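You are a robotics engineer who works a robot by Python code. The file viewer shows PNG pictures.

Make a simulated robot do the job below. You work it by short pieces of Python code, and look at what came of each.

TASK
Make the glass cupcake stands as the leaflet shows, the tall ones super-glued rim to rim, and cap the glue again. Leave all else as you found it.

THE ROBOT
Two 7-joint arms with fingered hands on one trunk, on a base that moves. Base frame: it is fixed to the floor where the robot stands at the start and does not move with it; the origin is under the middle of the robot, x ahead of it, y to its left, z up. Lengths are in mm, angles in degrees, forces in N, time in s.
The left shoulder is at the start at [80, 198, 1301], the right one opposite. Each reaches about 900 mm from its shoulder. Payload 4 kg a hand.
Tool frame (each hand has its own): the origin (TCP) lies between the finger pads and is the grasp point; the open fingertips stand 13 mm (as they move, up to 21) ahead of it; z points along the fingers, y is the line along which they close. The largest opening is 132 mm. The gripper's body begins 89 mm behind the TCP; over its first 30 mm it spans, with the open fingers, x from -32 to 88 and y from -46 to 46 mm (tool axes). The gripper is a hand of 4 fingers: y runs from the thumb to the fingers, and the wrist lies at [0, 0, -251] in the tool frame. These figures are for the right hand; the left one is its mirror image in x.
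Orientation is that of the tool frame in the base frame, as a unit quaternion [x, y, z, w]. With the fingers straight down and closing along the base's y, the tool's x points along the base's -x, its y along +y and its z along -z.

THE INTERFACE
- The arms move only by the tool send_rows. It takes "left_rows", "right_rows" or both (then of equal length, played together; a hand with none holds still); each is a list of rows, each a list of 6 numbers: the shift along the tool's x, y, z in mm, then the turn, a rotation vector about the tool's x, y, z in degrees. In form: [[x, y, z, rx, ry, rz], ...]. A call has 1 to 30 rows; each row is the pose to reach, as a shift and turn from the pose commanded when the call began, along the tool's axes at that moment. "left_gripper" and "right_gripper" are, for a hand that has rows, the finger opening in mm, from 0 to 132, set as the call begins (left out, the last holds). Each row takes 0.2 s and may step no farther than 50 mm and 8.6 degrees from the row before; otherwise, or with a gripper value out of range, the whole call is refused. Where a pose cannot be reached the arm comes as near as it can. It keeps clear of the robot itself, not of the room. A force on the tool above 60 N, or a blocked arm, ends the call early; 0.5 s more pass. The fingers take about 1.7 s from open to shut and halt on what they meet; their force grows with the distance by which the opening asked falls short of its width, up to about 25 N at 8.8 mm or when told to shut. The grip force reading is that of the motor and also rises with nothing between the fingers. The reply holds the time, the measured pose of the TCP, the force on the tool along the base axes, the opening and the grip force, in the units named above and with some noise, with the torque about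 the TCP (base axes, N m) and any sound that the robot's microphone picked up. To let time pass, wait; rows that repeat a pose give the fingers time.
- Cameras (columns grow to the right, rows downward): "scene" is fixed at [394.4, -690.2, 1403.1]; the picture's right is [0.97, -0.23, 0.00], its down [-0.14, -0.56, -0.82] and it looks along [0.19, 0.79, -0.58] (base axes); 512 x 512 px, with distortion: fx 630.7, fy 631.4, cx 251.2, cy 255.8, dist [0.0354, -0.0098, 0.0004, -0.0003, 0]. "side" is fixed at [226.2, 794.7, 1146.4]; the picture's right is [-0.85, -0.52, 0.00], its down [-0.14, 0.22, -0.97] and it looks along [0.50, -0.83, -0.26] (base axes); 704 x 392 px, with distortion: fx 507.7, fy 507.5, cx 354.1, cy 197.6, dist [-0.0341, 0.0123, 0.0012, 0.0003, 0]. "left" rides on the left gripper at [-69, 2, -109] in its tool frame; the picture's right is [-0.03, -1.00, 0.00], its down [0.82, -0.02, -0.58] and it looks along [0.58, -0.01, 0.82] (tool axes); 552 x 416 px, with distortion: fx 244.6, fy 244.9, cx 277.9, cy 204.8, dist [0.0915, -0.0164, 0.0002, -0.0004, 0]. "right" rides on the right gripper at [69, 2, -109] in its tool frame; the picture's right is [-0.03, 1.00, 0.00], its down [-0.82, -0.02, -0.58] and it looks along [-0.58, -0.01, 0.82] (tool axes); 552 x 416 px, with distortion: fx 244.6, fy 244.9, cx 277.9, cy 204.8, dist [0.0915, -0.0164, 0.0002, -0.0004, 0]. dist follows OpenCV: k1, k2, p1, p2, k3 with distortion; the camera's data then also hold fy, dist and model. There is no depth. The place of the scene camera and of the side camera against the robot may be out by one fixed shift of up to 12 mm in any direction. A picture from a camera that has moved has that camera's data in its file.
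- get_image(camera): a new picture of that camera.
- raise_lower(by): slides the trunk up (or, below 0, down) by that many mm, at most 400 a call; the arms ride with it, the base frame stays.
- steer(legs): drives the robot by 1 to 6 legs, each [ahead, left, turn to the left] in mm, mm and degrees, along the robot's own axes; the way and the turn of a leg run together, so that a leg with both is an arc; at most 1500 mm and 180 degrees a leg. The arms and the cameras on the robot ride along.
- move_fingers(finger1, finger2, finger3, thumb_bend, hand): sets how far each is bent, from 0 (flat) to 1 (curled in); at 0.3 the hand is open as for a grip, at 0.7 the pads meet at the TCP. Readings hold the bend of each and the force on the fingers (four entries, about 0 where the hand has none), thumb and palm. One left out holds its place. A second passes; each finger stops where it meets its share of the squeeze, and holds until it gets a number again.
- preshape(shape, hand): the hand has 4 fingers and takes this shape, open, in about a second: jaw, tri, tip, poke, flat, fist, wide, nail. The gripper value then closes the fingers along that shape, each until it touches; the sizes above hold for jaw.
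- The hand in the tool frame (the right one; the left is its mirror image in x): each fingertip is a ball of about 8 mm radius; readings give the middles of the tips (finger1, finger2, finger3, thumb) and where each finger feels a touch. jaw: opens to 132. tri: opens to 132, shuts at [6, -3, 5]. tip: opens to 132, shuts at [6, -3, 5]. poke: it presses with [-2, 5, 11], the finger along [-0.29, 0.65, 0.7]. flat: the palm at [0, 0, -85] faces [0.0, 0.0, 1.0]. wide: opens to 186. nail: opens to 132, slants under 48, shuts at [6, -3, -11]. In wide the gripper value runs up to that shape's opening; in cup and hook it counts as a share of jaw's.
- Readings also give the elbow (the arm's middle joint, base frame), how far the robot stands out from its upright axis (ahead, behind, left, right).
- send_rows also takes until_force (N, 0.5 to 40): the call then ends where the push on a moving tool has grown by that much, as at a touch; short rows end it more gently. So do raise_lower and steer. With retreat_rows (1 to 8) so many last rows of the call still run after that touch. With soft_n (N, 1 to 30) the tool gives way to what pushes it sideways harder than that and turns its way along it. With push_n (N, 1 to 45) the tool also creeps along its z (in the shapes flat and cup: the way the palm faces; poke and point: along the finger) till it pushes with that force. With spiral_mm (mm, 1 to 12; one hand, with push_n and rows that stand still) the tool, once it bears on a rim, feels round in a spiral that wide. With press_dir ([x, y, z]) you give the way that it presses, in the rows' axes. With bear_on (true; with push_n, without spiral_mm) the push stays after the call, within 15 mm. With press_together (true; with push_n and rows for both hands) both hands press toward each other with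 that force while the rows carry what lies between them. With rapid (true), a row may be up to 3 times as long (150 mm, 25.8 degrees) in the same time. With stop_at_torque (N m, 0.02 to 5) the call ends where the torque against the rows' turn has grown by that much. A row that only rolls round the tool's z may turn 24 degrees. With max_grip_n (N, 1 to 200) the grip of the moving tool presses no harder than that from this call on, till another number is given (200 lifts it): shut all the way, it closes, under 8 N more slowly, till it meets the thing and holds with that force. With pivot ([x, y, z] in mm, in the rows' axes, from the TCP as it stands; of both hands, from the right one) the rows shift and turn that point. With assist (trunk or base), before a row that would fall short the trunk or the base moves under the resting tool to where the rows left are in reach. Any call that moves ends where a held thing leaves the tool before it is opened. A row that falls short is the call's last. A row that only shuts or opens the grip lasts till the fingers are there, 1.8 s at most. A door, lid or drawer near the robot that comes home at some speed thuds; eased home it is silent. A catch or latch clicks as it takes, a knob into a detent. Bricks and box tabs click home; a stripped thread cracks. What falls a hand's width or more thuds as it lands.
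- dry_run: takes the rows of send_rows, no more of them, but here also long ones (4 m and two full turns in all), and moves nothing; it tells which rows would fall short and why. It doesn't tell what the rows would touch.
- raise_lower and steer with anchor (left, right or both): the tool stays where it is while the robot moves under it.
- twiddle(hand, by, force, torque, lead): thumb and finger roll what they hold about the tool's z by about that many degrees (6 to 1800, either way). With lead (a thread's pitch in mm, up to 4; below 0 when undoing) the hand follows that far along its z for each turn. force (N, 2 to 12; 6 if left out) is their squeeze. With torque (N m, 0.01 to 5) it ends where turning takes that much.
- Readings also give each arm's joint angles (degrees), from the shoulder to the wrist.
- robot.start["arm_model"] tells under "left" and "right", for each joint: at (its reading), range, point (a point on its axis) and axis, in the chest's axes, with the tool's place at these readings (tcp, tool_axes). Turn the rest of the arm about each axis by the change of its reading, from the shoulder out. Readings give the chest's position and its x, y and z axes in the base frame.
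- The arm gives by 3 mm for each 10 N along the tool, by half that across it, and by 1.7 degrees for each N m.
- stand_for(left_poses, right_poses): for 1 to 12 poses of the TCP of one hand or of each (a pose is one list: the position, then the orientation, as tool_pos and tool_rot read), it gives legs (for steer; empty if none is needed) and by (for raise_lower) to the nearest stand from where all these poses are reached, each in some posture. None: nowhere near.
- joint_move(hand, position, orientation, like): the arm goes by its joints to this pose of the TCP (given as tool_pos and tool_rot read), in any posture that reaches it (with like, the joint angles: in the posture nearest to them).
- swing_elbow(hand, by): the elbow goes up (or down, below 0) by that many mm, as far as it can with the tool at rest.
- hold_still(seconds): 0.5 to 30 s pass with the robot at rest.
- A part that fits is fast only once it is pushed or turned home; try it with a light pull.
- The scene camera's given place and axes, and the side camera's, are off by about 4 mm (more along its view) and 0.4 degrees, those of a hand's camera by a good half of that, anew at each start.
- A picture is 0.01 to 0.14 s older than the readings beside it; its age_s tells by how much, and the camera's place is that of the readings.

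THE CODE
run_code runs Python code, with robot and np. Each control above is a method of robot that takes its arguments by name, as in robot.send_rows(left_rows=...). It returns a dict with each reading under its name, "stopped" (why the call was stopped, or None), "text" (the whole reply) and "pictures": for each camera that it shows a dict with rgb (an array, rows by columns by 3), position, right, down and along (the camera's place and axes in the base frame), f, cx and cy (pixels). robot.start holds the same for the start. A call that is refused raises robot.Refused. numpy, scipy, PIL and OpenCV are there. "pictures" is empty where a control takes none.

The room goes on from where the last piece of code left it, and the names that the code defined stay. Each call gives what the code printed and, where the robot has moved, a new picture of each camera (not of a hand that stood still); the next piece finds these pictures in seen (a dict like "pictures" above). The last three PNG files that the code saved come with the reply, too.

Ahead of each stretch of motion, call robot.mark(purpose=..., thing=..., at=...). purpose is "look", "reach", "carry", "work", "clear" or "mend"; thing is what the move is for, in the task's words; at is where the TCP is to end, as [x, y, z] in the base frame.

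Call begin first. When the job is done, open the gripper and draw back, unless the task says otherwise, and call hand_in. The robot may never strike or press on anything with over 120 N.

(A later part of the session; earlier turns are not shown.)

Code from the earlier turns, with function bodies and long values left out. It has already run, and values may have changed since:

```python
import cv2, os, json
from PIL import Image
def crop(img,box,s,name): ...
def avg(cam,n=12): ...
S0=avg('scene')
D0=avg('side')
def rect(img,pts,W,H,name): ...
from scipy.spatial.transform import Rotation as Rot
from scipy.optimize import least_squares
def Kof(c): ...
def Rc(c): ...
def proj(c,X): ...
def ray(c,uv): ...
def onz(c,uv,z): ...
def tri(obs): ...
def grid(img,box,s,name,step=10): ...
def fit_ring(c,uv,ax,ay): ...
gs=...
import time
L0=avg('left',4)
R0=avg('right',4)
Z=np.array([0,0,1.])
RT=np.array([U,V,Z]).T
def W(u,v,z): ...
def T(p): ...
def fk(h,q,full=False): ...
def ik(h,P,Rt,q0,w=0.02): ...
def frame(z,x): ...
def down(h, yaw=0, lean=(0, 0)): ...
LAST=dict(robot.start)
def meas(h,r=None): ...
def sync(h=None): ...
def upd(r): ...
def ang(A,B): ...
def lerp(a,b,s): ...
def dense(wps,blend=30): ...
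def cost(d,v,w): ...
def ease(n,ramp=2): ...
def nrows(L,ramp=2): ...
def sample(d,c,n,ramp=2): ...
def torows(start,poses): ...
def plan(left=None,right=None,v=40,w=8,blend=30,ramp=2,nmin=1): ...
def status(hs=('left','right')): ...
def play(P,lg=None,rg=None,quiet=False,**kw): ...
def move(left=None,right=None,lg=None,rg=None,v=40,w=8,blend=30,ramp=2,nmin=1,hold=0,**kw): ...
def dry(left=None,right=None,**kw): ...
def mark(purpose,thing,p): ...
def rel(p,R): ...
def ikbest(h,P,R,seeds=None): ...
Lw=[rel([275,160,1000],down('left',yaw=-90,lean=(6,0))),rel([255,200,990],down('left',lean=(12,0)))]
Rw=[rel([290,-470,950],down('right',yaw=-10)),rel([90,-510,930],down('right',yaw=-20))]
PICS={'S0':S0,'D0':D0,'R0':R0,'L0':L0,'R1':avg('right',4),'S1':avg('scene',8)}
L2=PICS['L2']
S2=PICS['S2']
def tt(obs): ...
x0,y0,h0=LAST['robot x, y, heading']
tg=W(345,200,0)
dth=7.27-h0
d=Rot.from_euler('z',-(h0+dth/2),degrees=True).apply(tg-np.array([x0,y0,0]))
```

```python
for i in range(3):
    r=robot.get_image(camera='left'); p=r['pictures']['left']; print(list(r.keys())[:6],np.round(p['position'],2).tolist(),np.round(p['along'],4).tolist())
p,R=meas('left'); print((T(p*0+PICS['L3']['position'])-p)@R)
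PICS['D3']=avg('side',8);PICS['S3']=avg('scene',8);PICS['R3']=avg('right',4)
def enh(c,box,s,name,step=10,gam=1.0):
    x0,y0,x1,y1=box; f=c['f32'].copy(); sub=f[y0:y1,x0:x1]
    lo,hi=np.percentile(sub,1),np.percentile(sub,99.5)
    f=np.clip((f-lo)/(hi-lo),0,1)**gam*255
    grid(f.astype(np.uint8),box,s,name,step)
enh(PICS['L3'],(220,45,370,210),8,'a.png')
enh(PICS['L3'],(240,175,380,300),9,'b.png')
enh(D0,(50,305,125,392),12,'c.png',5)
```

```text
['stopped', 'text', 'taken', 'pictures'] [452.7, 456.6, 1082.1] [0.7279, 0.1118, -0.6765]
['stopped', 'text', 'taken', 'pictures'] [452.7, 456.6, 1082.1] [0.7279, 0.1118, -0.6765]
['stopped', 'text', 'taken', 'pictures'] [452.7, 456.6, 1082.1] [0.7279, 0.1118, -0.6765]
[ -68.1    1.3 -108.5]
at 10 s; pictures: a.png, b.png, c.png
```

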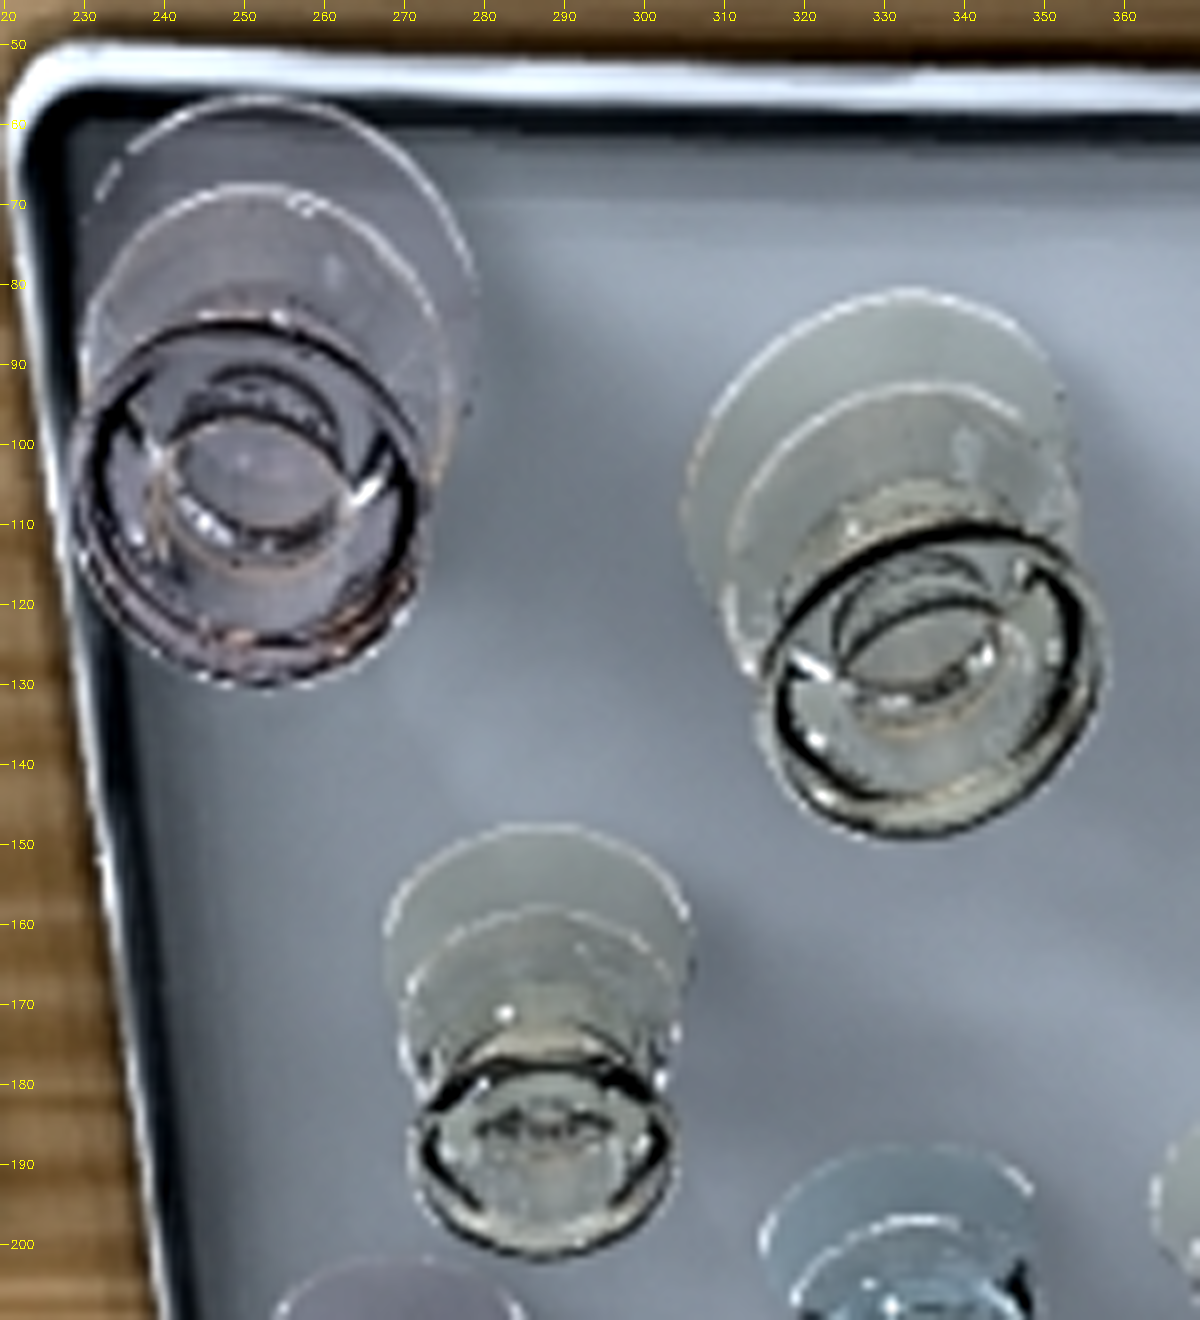

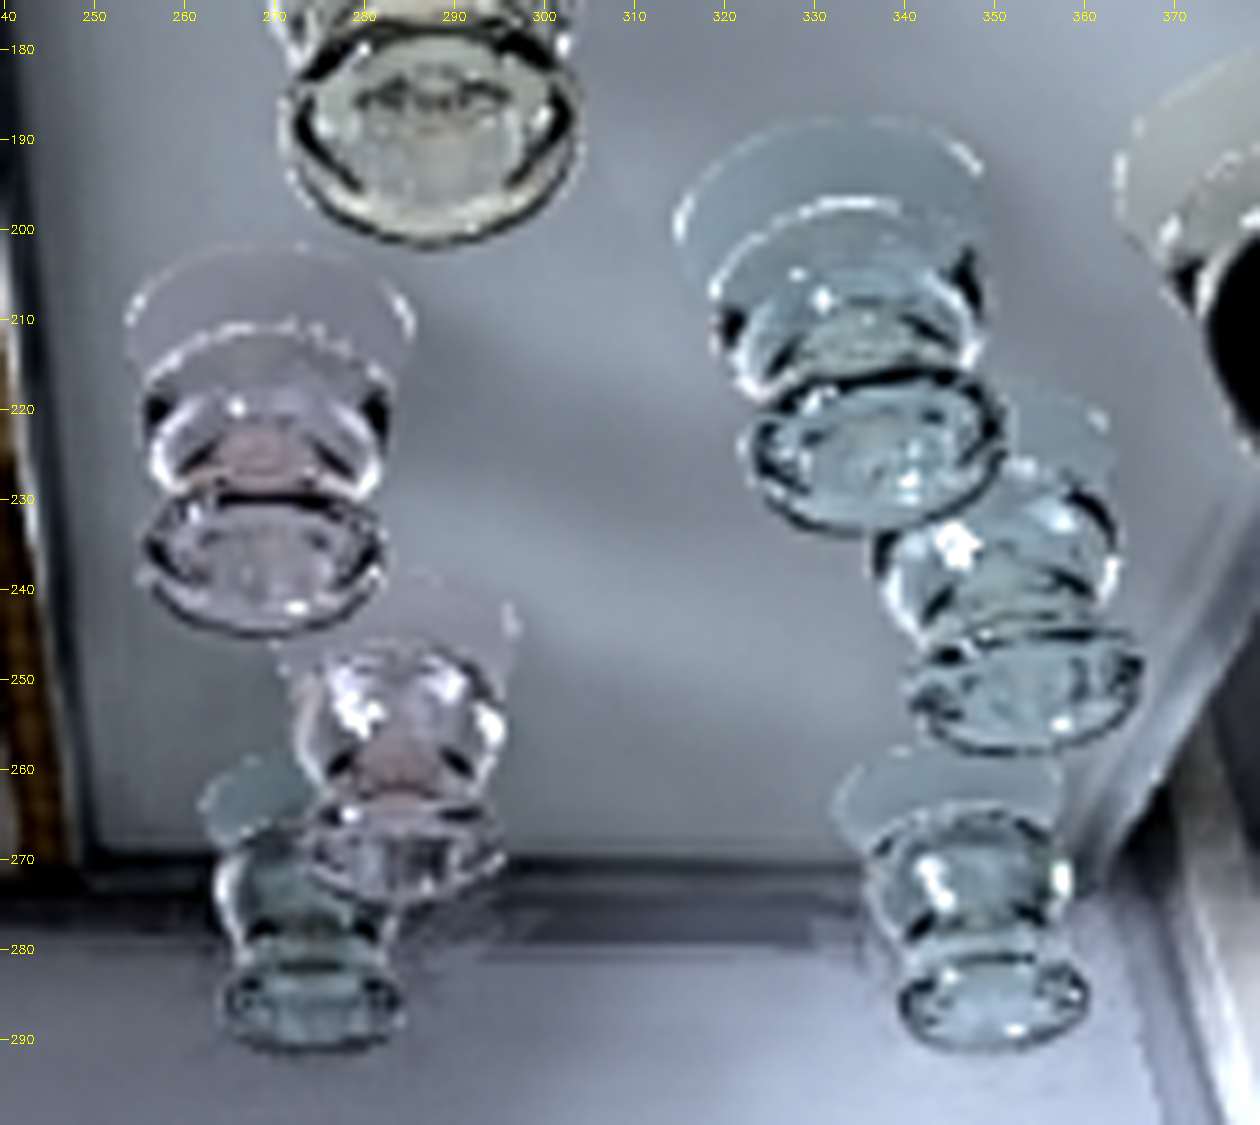

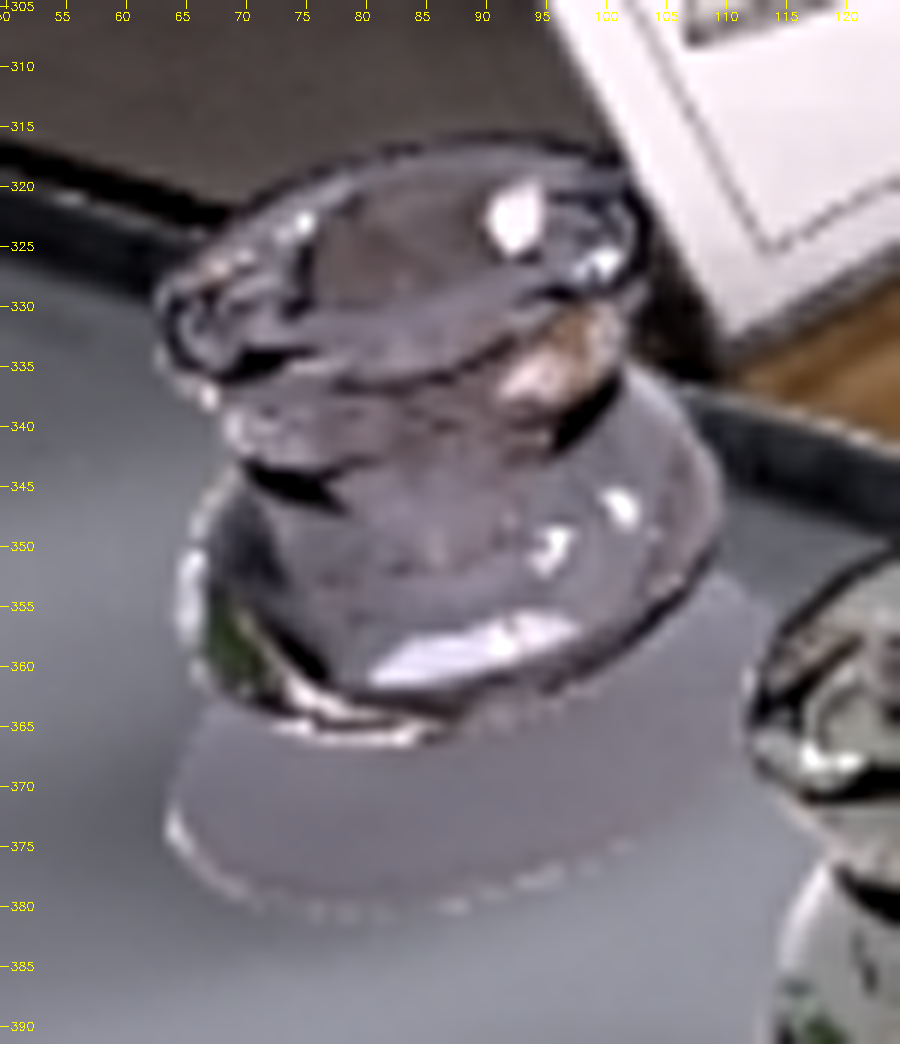

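```python
def tipsW(h,r=None):
    r=r or LAST
    return np.array(r[h+'_tool_pos'])+np.array(r[h+'_fingertips'])@Rot.from_quat(r[h+'_tool_rot']).as_matrix().T
ST3=dict(LAST)
def over(c,box,s,name,pts=(),lines=(),step=10,en=False,col=(0,255,0)):
    x0,y0,x1,y1=box
    f=c['f32'] if 'f32' in c else c['rgb'].astype(np.float32)
    sub=f[y0:y1,x0:x1]
    if en:
        lo,hi=np.percentile(sub,1),np.percentile(sub,99.5); sub=np.clip((sub-lo)/(hi-lo),0,1)**(en if en is not True else 1)*255
    im=np.clip(cv2.resize(sub.astype(np.float32),None,fx=s,fy=s,interpolation=cv2.INTER_CUBIC),0,255).astype(np.uint8).copy()
    tf=lambda uv:((np.array(uv)-[x0,y0]+.5)*s-.5)
    for l in lines:
        for q in tf(l): 
            if np.all(np.abs(q)<1e4): cv2.circle(im,(int(round(q[0])),int(round(q[1]))),1,col,-1)
    for p in pts:
        q=tf(p); cv2.drawMarker(im,(int(round(q[0])),int(round(q[1]))),(255,0,0),cv2.MARKER_CROSS,10,1)
    for x in range((x0+step-1)//step*step,x1,step):
        X=int((x-x0+.5)*s); cv2.line(im,(X,0),(X,8),(255,255,0),1); cv2.putText(im,str(x),(X-12,20),0,0.4,(255,255,0),1)
    for y in range((y0+step-1)//step*step,y1,step):
        Y=int((y-y0+.5)*s); cv2.line(im,(0,Y),(8,Y),(255,255,0),1); cv2.putText(im,str(y),(10,Y+4),0,0.4,(255,255,0),1)
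    if name: Image.fromarray(im).save(name)
    return im
def ball(c,X,r=8,n=30):
    d=X-c['position'];d/=np.linalg.norm(d);a=np.cross(d,[0.1,0.2,1]);a/=np.linalg.norm(a);b=np.cross(d,a)
    t=np.linspace(0,2*np.pi,n,endpoint=False)
    return proj(c,X+r*(np.outer(np.cos(t),a)+np.outer(np.sin(t),b)))
c=PICS['D3']; tp=tipsW('left'); print(proj(c,tp))
over(c,(160,190,330,305),7,'a.png',proj(c,tp),[ball(c,x) for x in tp],en=0.6)
c=PICS['S3']; tp=tipsW('right'); print(proj(c,tp)); tl=tipsW('left'); print(proj(c,tl))
i1=over(c,(175,420,265,480),8,None,proj(c,tp),[ball(c,x) for x in tp],en=0.6)
i2=over(c,(140,55,230,115),8,None,proj(c,tl),[ball(c,x) for x in tl],en=0.6)
Image.fromarray(np.hstack([i1,i2])).save('b.png')
c=PICS['L3']; print(proj(c,tl))
over(c,(90,100,470,260),4,'c.png',proj(c,tl),[ball(c,x,n=60) for x in tl],en=0.6)
```

```text
[[294.9 227.7]
 [266.4 216.3]
 [180.7 257.7]
 [215.8 272.8]]
[[209.7 343.3]
 [242.4 343.3]
 [244.7 456.4]
 [204.1 456.6]]
[[183.7  95.5]
 [201.9  89.1]
 [183.   67.1]
 [165.7  72.9]]
[[147.4 151.3]
 [164.  210.5]
 [385.2 215.9]
 [407.  158. ]]
at 10 s; pictures: a.png, b.png, c.png
```

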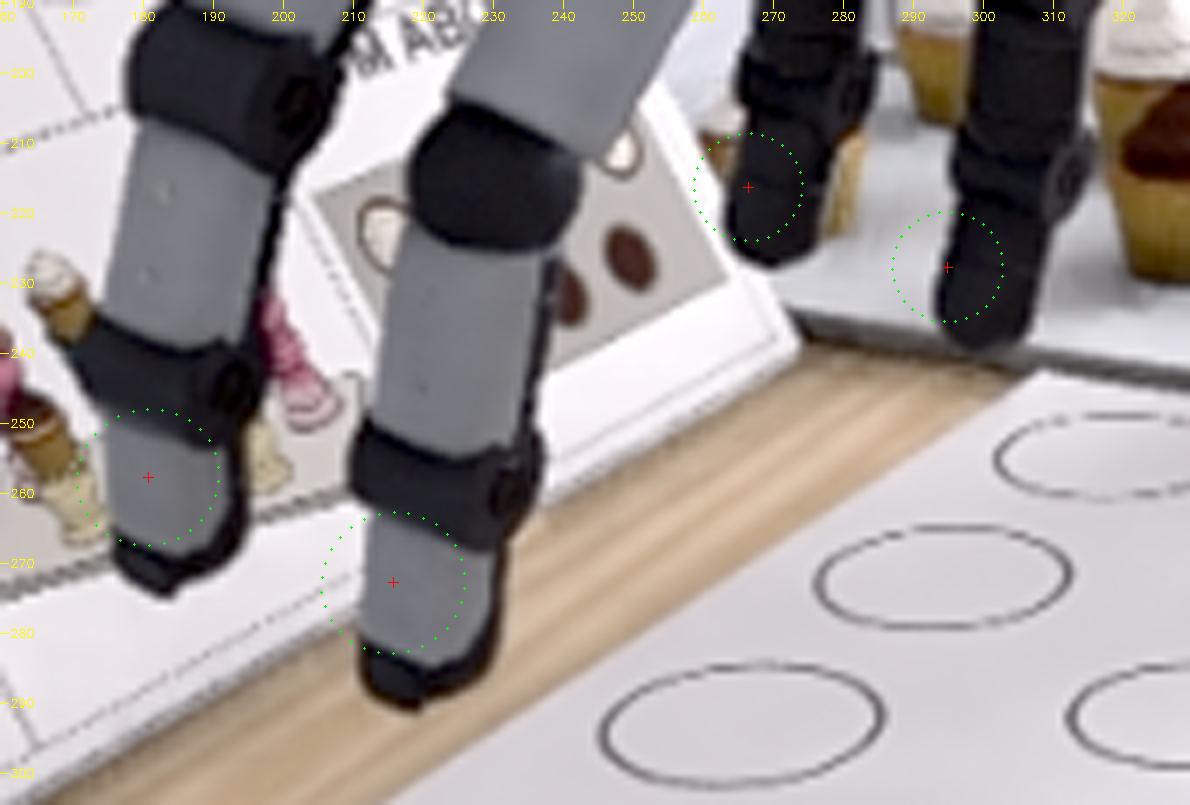

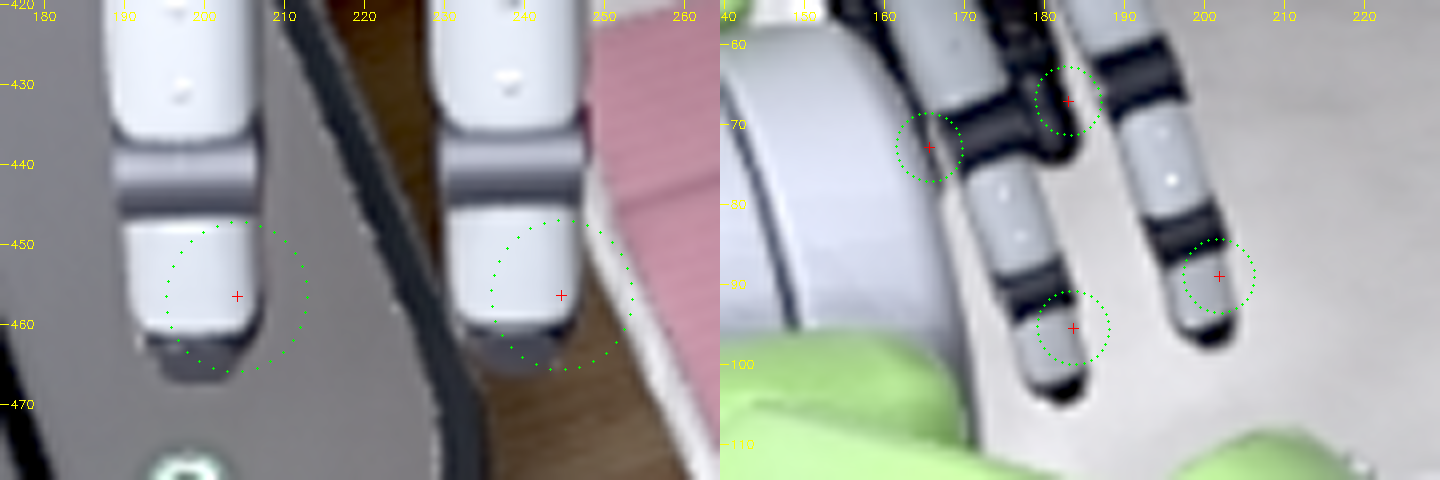

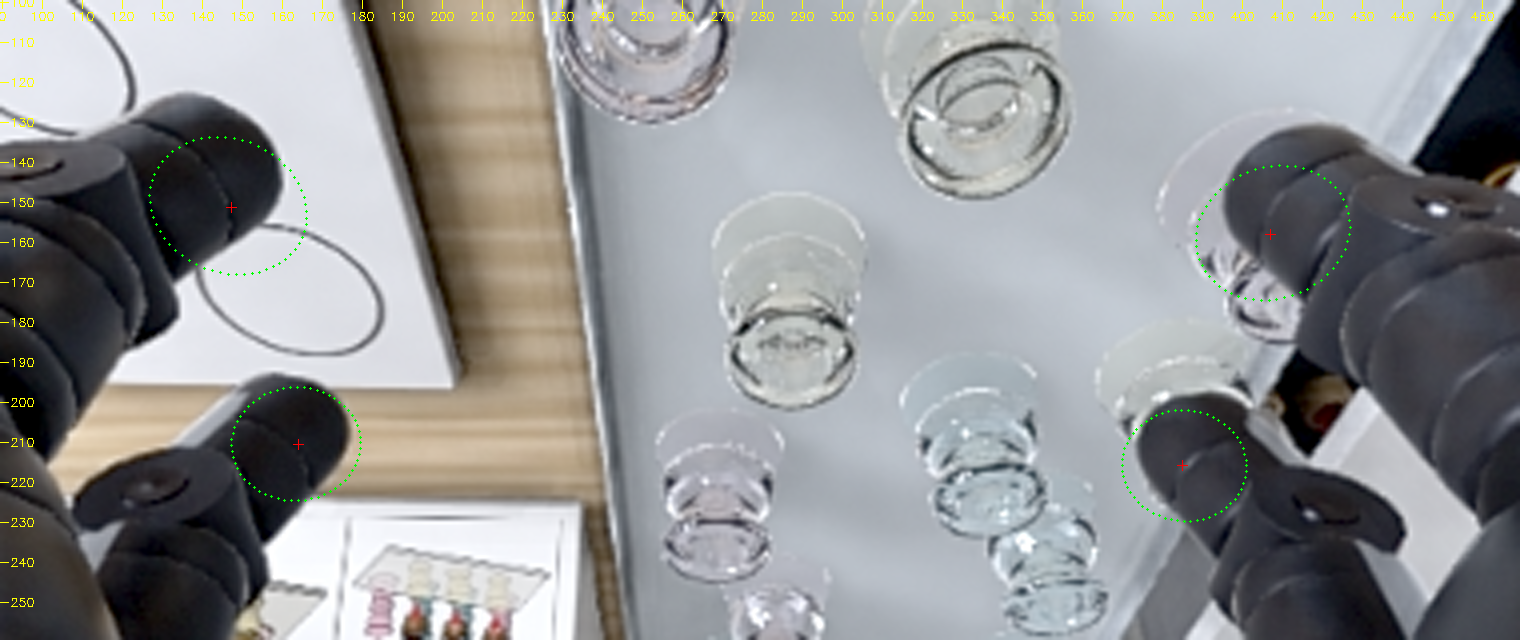

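```python
print(LAST['left_fingertips'],LAST['right_fingertips'])
from scipy.ndimage import map_coordinates
def circ(c3,r,n=72,R=np.eye(3)):
    t=np.linspace(0,2*np.pi,n,endpoint=False)
    return np.array(c3)+r*np.c_[np.cos(t),np.sin(t),0*t]@R.T
def TW(X): return np.atleast_2d(X)@RT.T
def ringpts(c,cen,r,shift=(0,0),rng=4,n=60):
    g=c['f32'].mean(2); uv=proj(c,TW(circ(cen,r,n)))+shift
    tg=np.roll(uv,-1,0)-np.roll(uv,1,0); nr=np.c_[tg[:,1],-tg[:,0]]; nr/=np.linalg.norm(nr,axis=1)[:,None]
    out=[]; ts=np.arange(-rng,rng+.01,.1)
    for p,d in zip(uv,nr):
        q=p+np.outer(ts,d)
        if q.min()<2 or q[:,0].max()>g.shape[1]-3 or q[:,1].max()>g.shape[0]-3: continue
        v=map_coordinates(g,[q[:,1],q[:,0]],order=3,prefilter=True) if False else cv2.remap(g,q[:,0].astype(np.float32)[None],q[:,1].astype(np.float32)[None],cv2.INTER_CUBIC)[0]
        i=np.argmin(v)
        if 12<i<len(ts)-13 and v[:i].max()>v[i]+15 and v[i:].max()>v[i]+15 and min(v[:i].max(),v[i:].max())>0.8*max(v[:i].max(),v[i:].max()) and v.max()>70:
            m=slice(i-12,i+13); w=np.clip(0.5*(v[i]+min(v[:i].max(),v[i:].max()))-v[m],0,None)
            out.append((q[m]*w[:,None]).sum(0)/w.sum())
    return np.array(out).reshape(-1,2)
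RO=np.array([[45,135],[45,45],[45,-45],[45,-135],[-45,90],[-45,0],[-45,-90]],float); RR=[31]*4+[26]*3
def ringc(b,k):
    a=np.radians(b[3]); o=RO[k]
    return np.array([b[0]+o[0]*np.cos(a)-o[1]*np.sin(a),b[1]+o[0]*np.sin(a)+o[1]*np.cos(a),b[2]])
b0=[710.3,96.3,790,0]
RINGOBS={}
RINGOBS['S2']=[ringpts(S2,ringc(b0,k),RR[k],rng=3.5) for k in range(7)]
RINGOBS['D0']=[ringpts(D0,ringc(b0,k),RR[k],rng=3.5) for k in range(7)]
cen=[(324,272.3),(287.5,274),(251,275.5),(215.7,278),(304.2,253.7),(264,256),(224.2,258.3)]
RINGOBS['L2']=[ringpts(L2,ringc(b0,k),RR[k]*0.97,np.array(cen[k])-proj(L2,TW(ringc(b0,k)))[0],rng=3) for k in range(7)]
L3=PICS['L3']
sh=np.array([161.5,171.5])-proj(L3,TW(ringc(b0,0)))[0]; print(sh)
RINGOBS['L3']=[ringpts(L3,ringc(b0,k),RR[k],sh,rng=7) if k in (0,1,4,5) else np.zeros((0,2)) for k in range(7)]
over(L3,(0,50,220,210),6,'a.png',lines=RINGOBS['L3'])
over(L2,(170,225,360,300),7,'b.png',lines=RINGOBS['L2'])
print({k:[len(x) for x in v] for k,v in RINGOBS.items()})
i1=over(PICS['R1'],(280,220,420,350),5,None); i2=over(PICS['R3'],(270,220,410,350),5,None)
Image.fromarray(np.hstack([i1,i2])).save('c.png')
```

```text
[[-17.7, 62.7, 5.0], [17.6, 63.4, 4.8], [18.3, -63.2, 5.4], [-17.9, -63.2, 4.9]] [[18.1, 74.0, 4.8], [-17.8, 73.7, 5.4], [-18.7, -74.3, 5.6], [18.1, -74.0, 5.2]]
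[-3.8  0.4]
{'S2': [60, 60, 60, 60, 60, 60, 60], 'D0': [60, 60, 60, 58, 60, 60, 60], 'L2': [58, 60, 57, 60, 59, 59, 60], 'L3': [45, 0, 0, 0, 47, 36, 0]}
at 10 s; pictures: a.png, b.png, c.png
```

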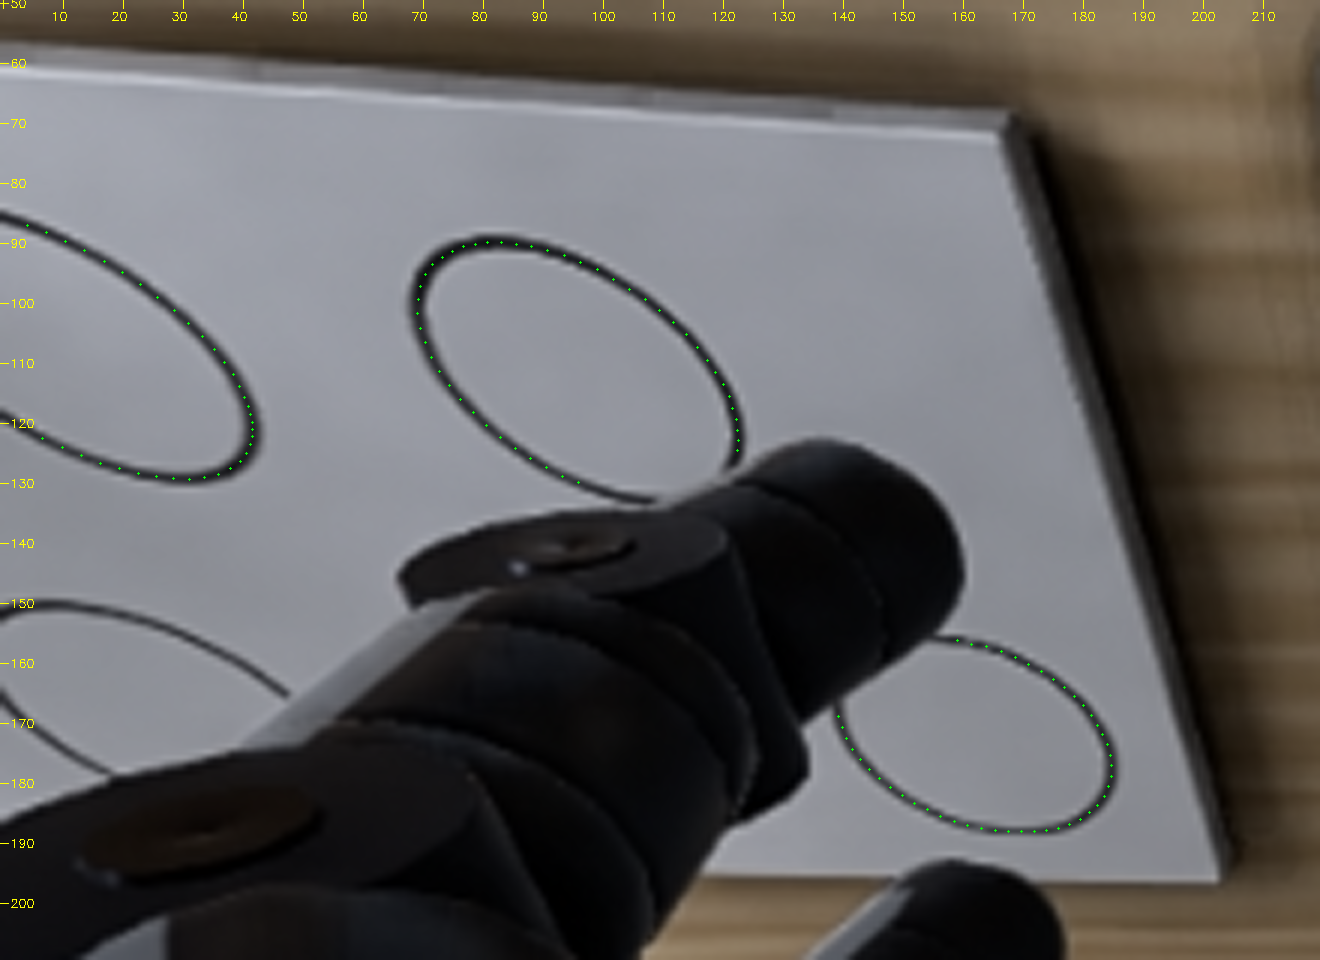

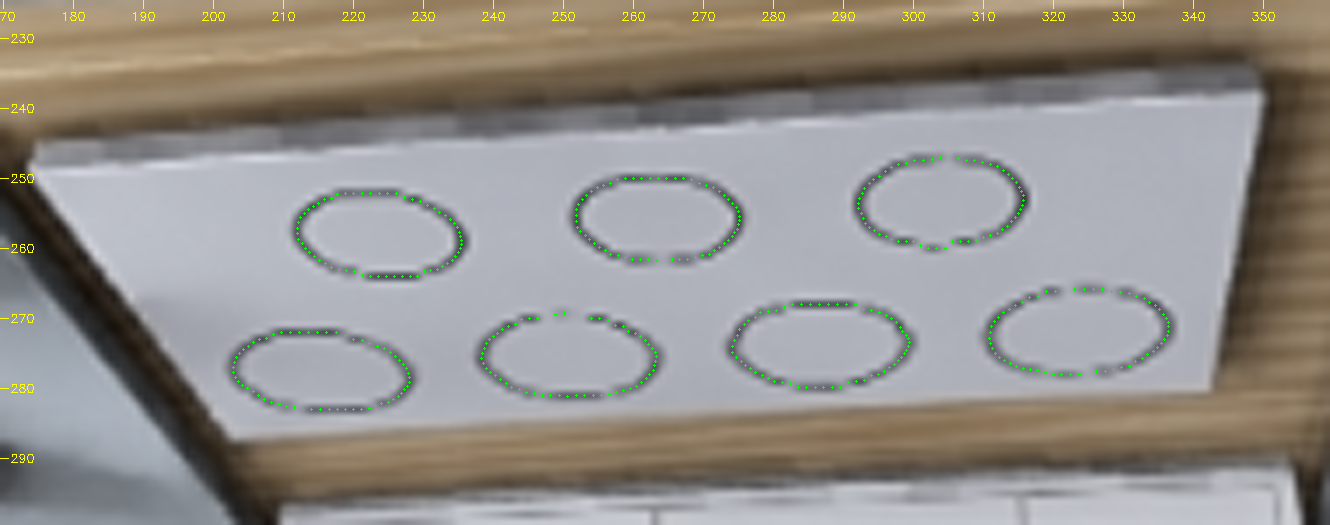

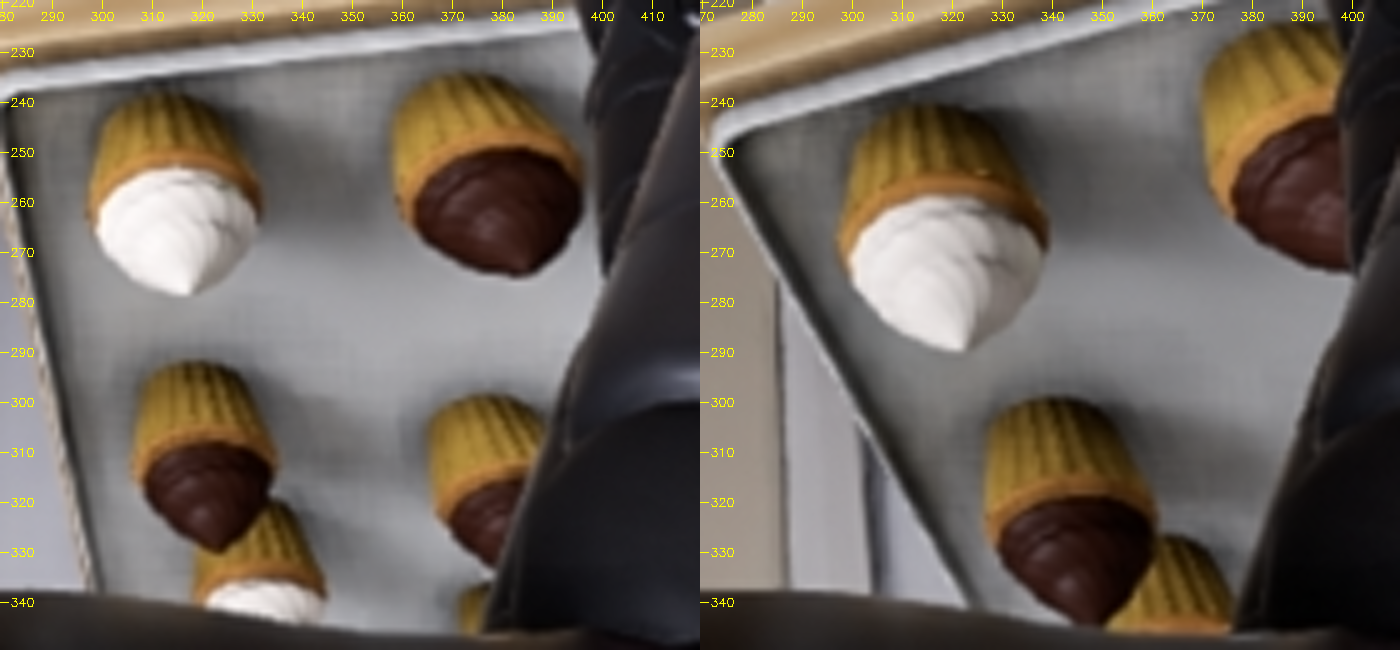

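```python
CAMOF=lambda n:{'S':'scene','D':'side','L':'left','R':'right'}[n[0]]
def corr(c,d6,shift=0):
    q=dict(c); R=Rc(c); Rn=Rot.from_rotvec(np.radians(d6[3:])).as_matrix()@R
    q['position']=np.array(c['position'])+d6[:3]@R+shift
    q['right'],q['down'],q['along']=Rn; return q
PT={}  # name -> list of (pic,uv,sigma)
def addpt(n,pic,uv,s=0.6): PT.setdefault(n,[]).append((pic,np.array(uv,float),s))
for i,g in enumerate(gs): addpt('G%d'%(i+1),'S2',(g[0],g[1]+0.3),0.7)
for n,uv in dict(G1=(243.3,361.5),G4=(134.5,359.3),G8=(83.3,327.5)).items(): addpt(n,'D0',uv,0.9)
for n,uv in dict(G1=(250.8,106.5),G2=(336.2,129.2),G4=(287.2,189),G8=(268.8,237),G6=(336.8,224.6),G7=(353.6,251.3),G9=(284.4,269.5),G11=(274.2,286.2),G10=(350,286)).items(): addpt(n,'L3',uv,0.6)
addpt('G11','L2',(380.2,329.3),0.7)
addpt('bFL','L3',(166.2,72));addpt('bFL','L2',(350,239));addpt('bFL','S2',(217.5,200.3),1)
addpt('bBL','L3',(202.7,196.3));addpt('bBL','L2',(342.5,280));addpt('bBL','S2',(305,182.5));addpt('bBL','D0',(180,327.7))
addpt('bFR','L2',(174,248.7));addpt('bFR','S2',(294.5,315));addpt('bFR','D0',(396.5,256))
addpt('bBR','L2',(202.2,287.7));addpt('bBR','S2',(402.3,285.3));addpt('bBR','D0',(308,242.3))
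addpt('cW1','S2',(395.5,402.3));addpt('cW1','D0',(426,196));addpt('cW1','R1',(316.7,278.3));addpt('cW1','R3',(321.7,289.7))
addpt('cC1','S2',(357.5,346.3),1);addpt('cC1','D0',(410.8,206.8));addpt('cC1','R1',(383.5,274.7))
addpt('cC3','S2',(501,368),1);addpt('cC3','D0',(365.7,189.8));addpt('cC3','R1',(323.6,329.8))
addpt('cC2','S2',(466.5,304.5),1);addpt('cC2','D0',(330.3,200))
addpt('glue','S2',(348.2,292.3));addpt('glue','D0',(390,200))
TIPOBS=[('D3',tipsW('left',ST3)[0],(300.3,231.3),1.2),('D3',tipsW('left',ST3)[1],(270,219.7),1.2),('D3',tipsW('left',ST3)[2],(184.5,263.5),1.5),('D3',tipsW('left',ST3)[3],(220,279.3),1.5),
 ('S3',tipsW('right',ST3)[3],(198.6,457.5),1.2),('S3',tipsW('right',ST3)[2],(238.6,457),1.2),('S3',tipsW('left',ST3)[0],(180.7,99.7),1),('S3',tipsW('left',ST3)[1],(199.5,92.8),1)]
BA=dict(common=np.zeros(3),scene=np.zeros(6),side=np.zeros(6),left=np.zeros(6),right=np.zeros(6),board=np.array([710.3,96.3,790,0,31,26,1.]))
def camof(n,B=None):
    B=B or BA; k=CAMOF(n)
    c=corr(PICS[n],B[k],B['common'] if k in('scene','side') else 0)
    if 'p'+n in B: c=corr(c,B['p'+n])
    return c
def ringc(b,k):
    a=np.radians(b[3]); o=RO[k]*(b[6] if len(b)>6 else 1)
    return np.array([b[0]+o[0]*np.cos(a)-o[1]*np.sin(a),b[1]+o[0]*np.sin(a)+o[1]*np.cos(a),b[2]])
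def ringres(c,b,k,pts):
    cen=ringc(b,k); r=b[4] if k<4 else b[5]
    X=T(np.atleast_2d(onz(c,pts,b[2]))); d=X-cen; Y=cen+d/np.linalg.norm(d,axis=1)[:,None]*r
    tg=np.cross(Z,d); tg/=np.linalg.norm(tg,axis=1)[:,None]
    a=proj(c,TW(Y)); t=proj(c,TW(Y+tg*0.1))-a; t/=np.linalg.norm(t,axis=1)[:,None]
    e=pts-a; return e[:,0]*t[:,1]-e[:,1]*t[:,0]
EXTRA=[]
def runBA(verbose=True):
    names=set(RINGOBS)|{o[0] for v in PT.values() for o in v}|{o[0] for o in TIPOBS}
    for n in names:
        if n[0] in 'LR': BA.setdefault('p'+n,np.zeros(6))
    for n,o in PT.items():
        if n not in BA: BA[n]=T(tri([(camof(p),uv) for p,uv,s in o])[0]) if len(o)>1 else T(onz(camof(o[0][0]),o[0][1],838))
    BA.setdefault('zr',np.array([838.]))
    keys=list(BA); sz=[len(BA[k]) for k in keys]
    def un(x): return dict(zip(keys,np.split(x,np.cumsum(sz)[:-1])))
    def f(x,split=False):
        B=un(x); C={n:camof(n,B) for n in names}; o={}
        o['prior']=np.r_[B['common']/6,B['scene']/[2.5,2.5,4,.25,.25,.25],B['side']/[2.5,2.5,4,.25,.25,.25],B['left']/[1.5,1.5,2,.16,.16,.16],B['right']/[1.5,1.5,2,.16,.16,.16],(B['board'][6]-1)/0.002]
        o['pp']=np.concatenate([B['p'+n]/[.5,.5,.5,.12,.12,.12] for n in sorted(names) if n[0] in 'LR'])
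        for n,v in RINGOBS.items():
            o['ring'+n]=np.concatenate([ringres(C[n],B['board'],k,p[::2])/0.5 for k,p in enumerate(v) if len(p)>3])
        for n,v in PT.items():
            o[n]=np.concatenate([(proj(C[p],TW(B[n]))[0]-uv)/s for p,uv,s in v])
            if n[0]=='G': o[n]=np.r_[o[n],(B[n][2]-B['zr'][0])/0.3]
            if n[0]=='b': o[n]=np.r_[o[n],(B[n][2]-B['board'][2])/0.3]
        o['tips']=np.concatenate([(proj(C[p],X)[0]-uv)/s for p,X,uv,s in TIPOBS])
        for i,e in enumerate(EXTRA): o['x%d'%i]=e(B,C)
        return o if split else np.concatenate(list(o.values()))
    s=least_squares(f,np.concatenate([BA[k] for k in keys]),loss='soft_l1',f_scale=2,x_scale='jac',max_nfev=25)
    BA.update(un(s.x)); o=f(s.x,True)
    if verbose:
        print({k:round(float(np.sqrt((v**2).mean())),2) for k,v in o.items()})
        with np.printoptions(precision=2):
            for k in keys: print(k,BA[k])
t0=time.time(); runBA(); print(time.time()-t0)
```

```text
{'prior': 1.04, 'pp': 0.35, 'ringS2': 0.22, 'ringD0': 0.26, 'ringL2': 0.3, 'ringL3': 0.17, 'G1': 0.88, 'G2': 0.38, 'G3': 0.0, 'G4': 0.51, 'G5': 0.0, 'G6': 0.39, 'G7': 0.26, 'G8': 0.48, 'G9': 0.27, 'G10': 0.13, 'G11': 0.11, 'bFL': 0.76, 'bBL': 0.79, 'bFR': 0.79, 'bBR': 0.54, 'cW1': 0.21, 'cC1': 0.15, 'cC3': 0.33, 'cC2': 0.0, 'glue': 0.03, 'tips': 0.44}
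common [ 6.85 -4.54  3.34]
scene [ 1.78 -0.56 -4.37 -0.09  0.31 -0.4 ]
side [ 0.05  0.92 -1.13  0.06  0.18 -0.06]
left [ 0.48  2.58  7.26 -0.04 -0.12 -0.09]
right [ 0.98  1.66 -1.75  0.17 -0.07 -0.  ]
board [715.75  96.43 793.16   0.28  30.92  25.94   1.  ]
pL3 [-0.01  0.12 -0.06 -0.02  0.03 -0.12]
pR3 [ 0.03  0.07 -0.03  0.03 -0.01 -0.  ]
pR1 [ 0.07  0.09 -0.07  0.06 -0.03 -0.  ]
pL2 [ 0.06  0.1   0.29 -0.   -0.1   0.06]
G1 [631.13 372.39 839.67]
G2 [653.01 462.67 839.61]
G3 [707.94 572.01 839.63]
G4 [742.91 415.69 839.59]
G5 [796.61 574.57 839.63]
G6 [816.84 497.42 839.62]
G7 [892.43 542.79 839.65]
G8 [854.48 390.95 839.59]
G9 [964.49 422.24 839.66]
G10 [1033.2   569.63  839.61]
G11 [1042.04  402.97  839.63]
bFL [620.73 280.32 793.13]
bBL [808.7  280.56 792.98]
bFR [622.65 -88.93 793.07]
bBR [810.48 -87.09 793.26]
cW1 [ 639.31 -333.2   849.14]
cC1 [ 643.85 -235.11  849.18]
cC3 [ 788.07 -330.9   848.38]
cC2 [ 824.17 -214.88  848.8 ]
glue [ 665.13 -164.81  879.15]
zr [839.63]
43.77533292770386
at 10 s; pictures: none, as the robot has not moved
```

```python
def fitcirc(obs,x0,fix=None):
    # obs: list of (cam, centre uv (table), pts) ; solves r,z
    def f(x):
        o=[]
        for c,cen,pts in obs:
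            X=T(np.atleast_2d(onz(c,pts,x[1]))); o.append(np.linalg.norm(X[:,:2]-cen[:2],axis=1)-x[0])
        return np.concatenate(o)
    s=least_squares(f,x0); return s.x,s.fun
cL=camof('L3');cD=camof('D0');cS=camof('S2')
print('foot',fitcirc([(cL,BA['G2'],[(333.5,80.8),(305.5,106),(313,89.5),(349,88)]),(cL,BA['G4'],[(287,147.3),(268,161),(305.5,160)]),(cL,BA['G1'],[(252,56.5),(278.5,79),(236,62.5)]),(cL,BA['G8'],[(254,210),(285.3,210),(270,202)]),(cD,BA['G8'],[(63.7,373),(79,380.5),(96,377.5)])],[27,786]))
print('bulge',fitcirc([(cL,BA['G2'],[(335,92.5),(311,113),(320,97.5)]),(cL,BA['G4'],[(287.5,158),(270.3,171),(304,173)]),(cL,BA['G1'],[(251,67.7),(275.5,93),(231,85)]),(cL,BA['G8'],[(270,211)]),(cD,BA['G8'],[(79,366),(64.7,355),(109.3,346),(98,361)])],[24,805]))
print('rim',fitcirc([(cL,BA['G2'],[(333,149.2),(358,127),(314.3,134)]),(cL,BA['G4'],[(287,201.7),(270.7,189),(304,189)]),(cL,BA['G1'],[(252,130.2),(228.3,107)]),(cL,BA['G8'],[(269,245),(255.3,237),(282.5,236)]),(cD,BA['G8'],[(62.6,331),(91,315.8),(103.7,324)])],[21,840]))
prof=[(27,786),(24,806),(21,840)]
def rings(c,cen,prof,n=60): return [proj(c,TW(circ([cen[0],cen[1],z],r,n))) for r,z in prof]
tl=tipsW('left',ST3)
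over(cL,(90,100,470,260),4,'c.png',proj(cL,tl),[ball(cL,x,n=60) for x in tl],en=0.6)
cR=camof('R3'); tr=tipsW('right',ST3)
over(cR,(90,100,470,260),4,'b.png',proj(cR,tr),[ball(cR,x,n=60) for x in tr],en=0.6)
# rectified side view of G8: virtual upright camera
def virt(c,P,half=45,s=8):
    P=W(*P); d=P-c['position']; d/=np.linalg.norm(d); r=np.cross(d,Z); r/=np.linalg.norm(r); up=np.cross(r,d)
    g=(np.arange(-half*s,half*s))/s; X=P+g[None,:,None]*r-g[:,None,None]*up
    uv=proj(c,X.reshape(-1,3)).reshape(len(g),len(g),2).astype(np.float32)
    im=cv2.remap(c['f32'],uv[...,0],uv[...,1],cv2.INTER_CUBIC); lo,hi=np.percentile(im,1),np.percentile(im,99.5)
    im=(np.clip((im-lo)/(hi-lo),0,1)*255).astype(np.uint8).copy()
    for k in range(-40,41,10):
        cv2.line(im,((k+half)*s,0),((k+half)*s,10),(255,255,0),1);cv2.line(im,(0,(k+half)*s),(10,(k+half)*s),(255,255,0),1)
    print('elev',np.degrees(np.arcsin(-d[2])))
    return im
Image.fromarray(np.hstack([virt(cD,[*BA['G8'][:2],813]),virt(cS,[*BA['G8'][:2],813])])).save('a.png')
```

```text
foot (array([ 28.2, 784.1]), array([-1. ,  0.5,  0.1, -0.8,  0.6,  0. ,  0.4, -1.5,  0.1, -0.7,  1.1,  0.7, -1.2,  0.7,  0.2,  0.9]))
bulge (array([ 24.5, 802.6]), array([-2.2, -0.9, -1.4, -0.4, -0.4,  0.7, -2. ,  0.1, -0.5, -0.5,  2.1,  2.6,  1.2,  1.6]))
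rim (array([ 22.9, 841.3]), array([ 0.9, -0.7,  0.5, -0.3, -0.1, -0.8,  1.2, -0.9, -1.4,  0.1,  0.2, -0.7,  1.1,  1. ]))
elev 27.773823636121353
elev 25.36265197820147
at 10 s; pictures: c.png, b.png, a.png
```

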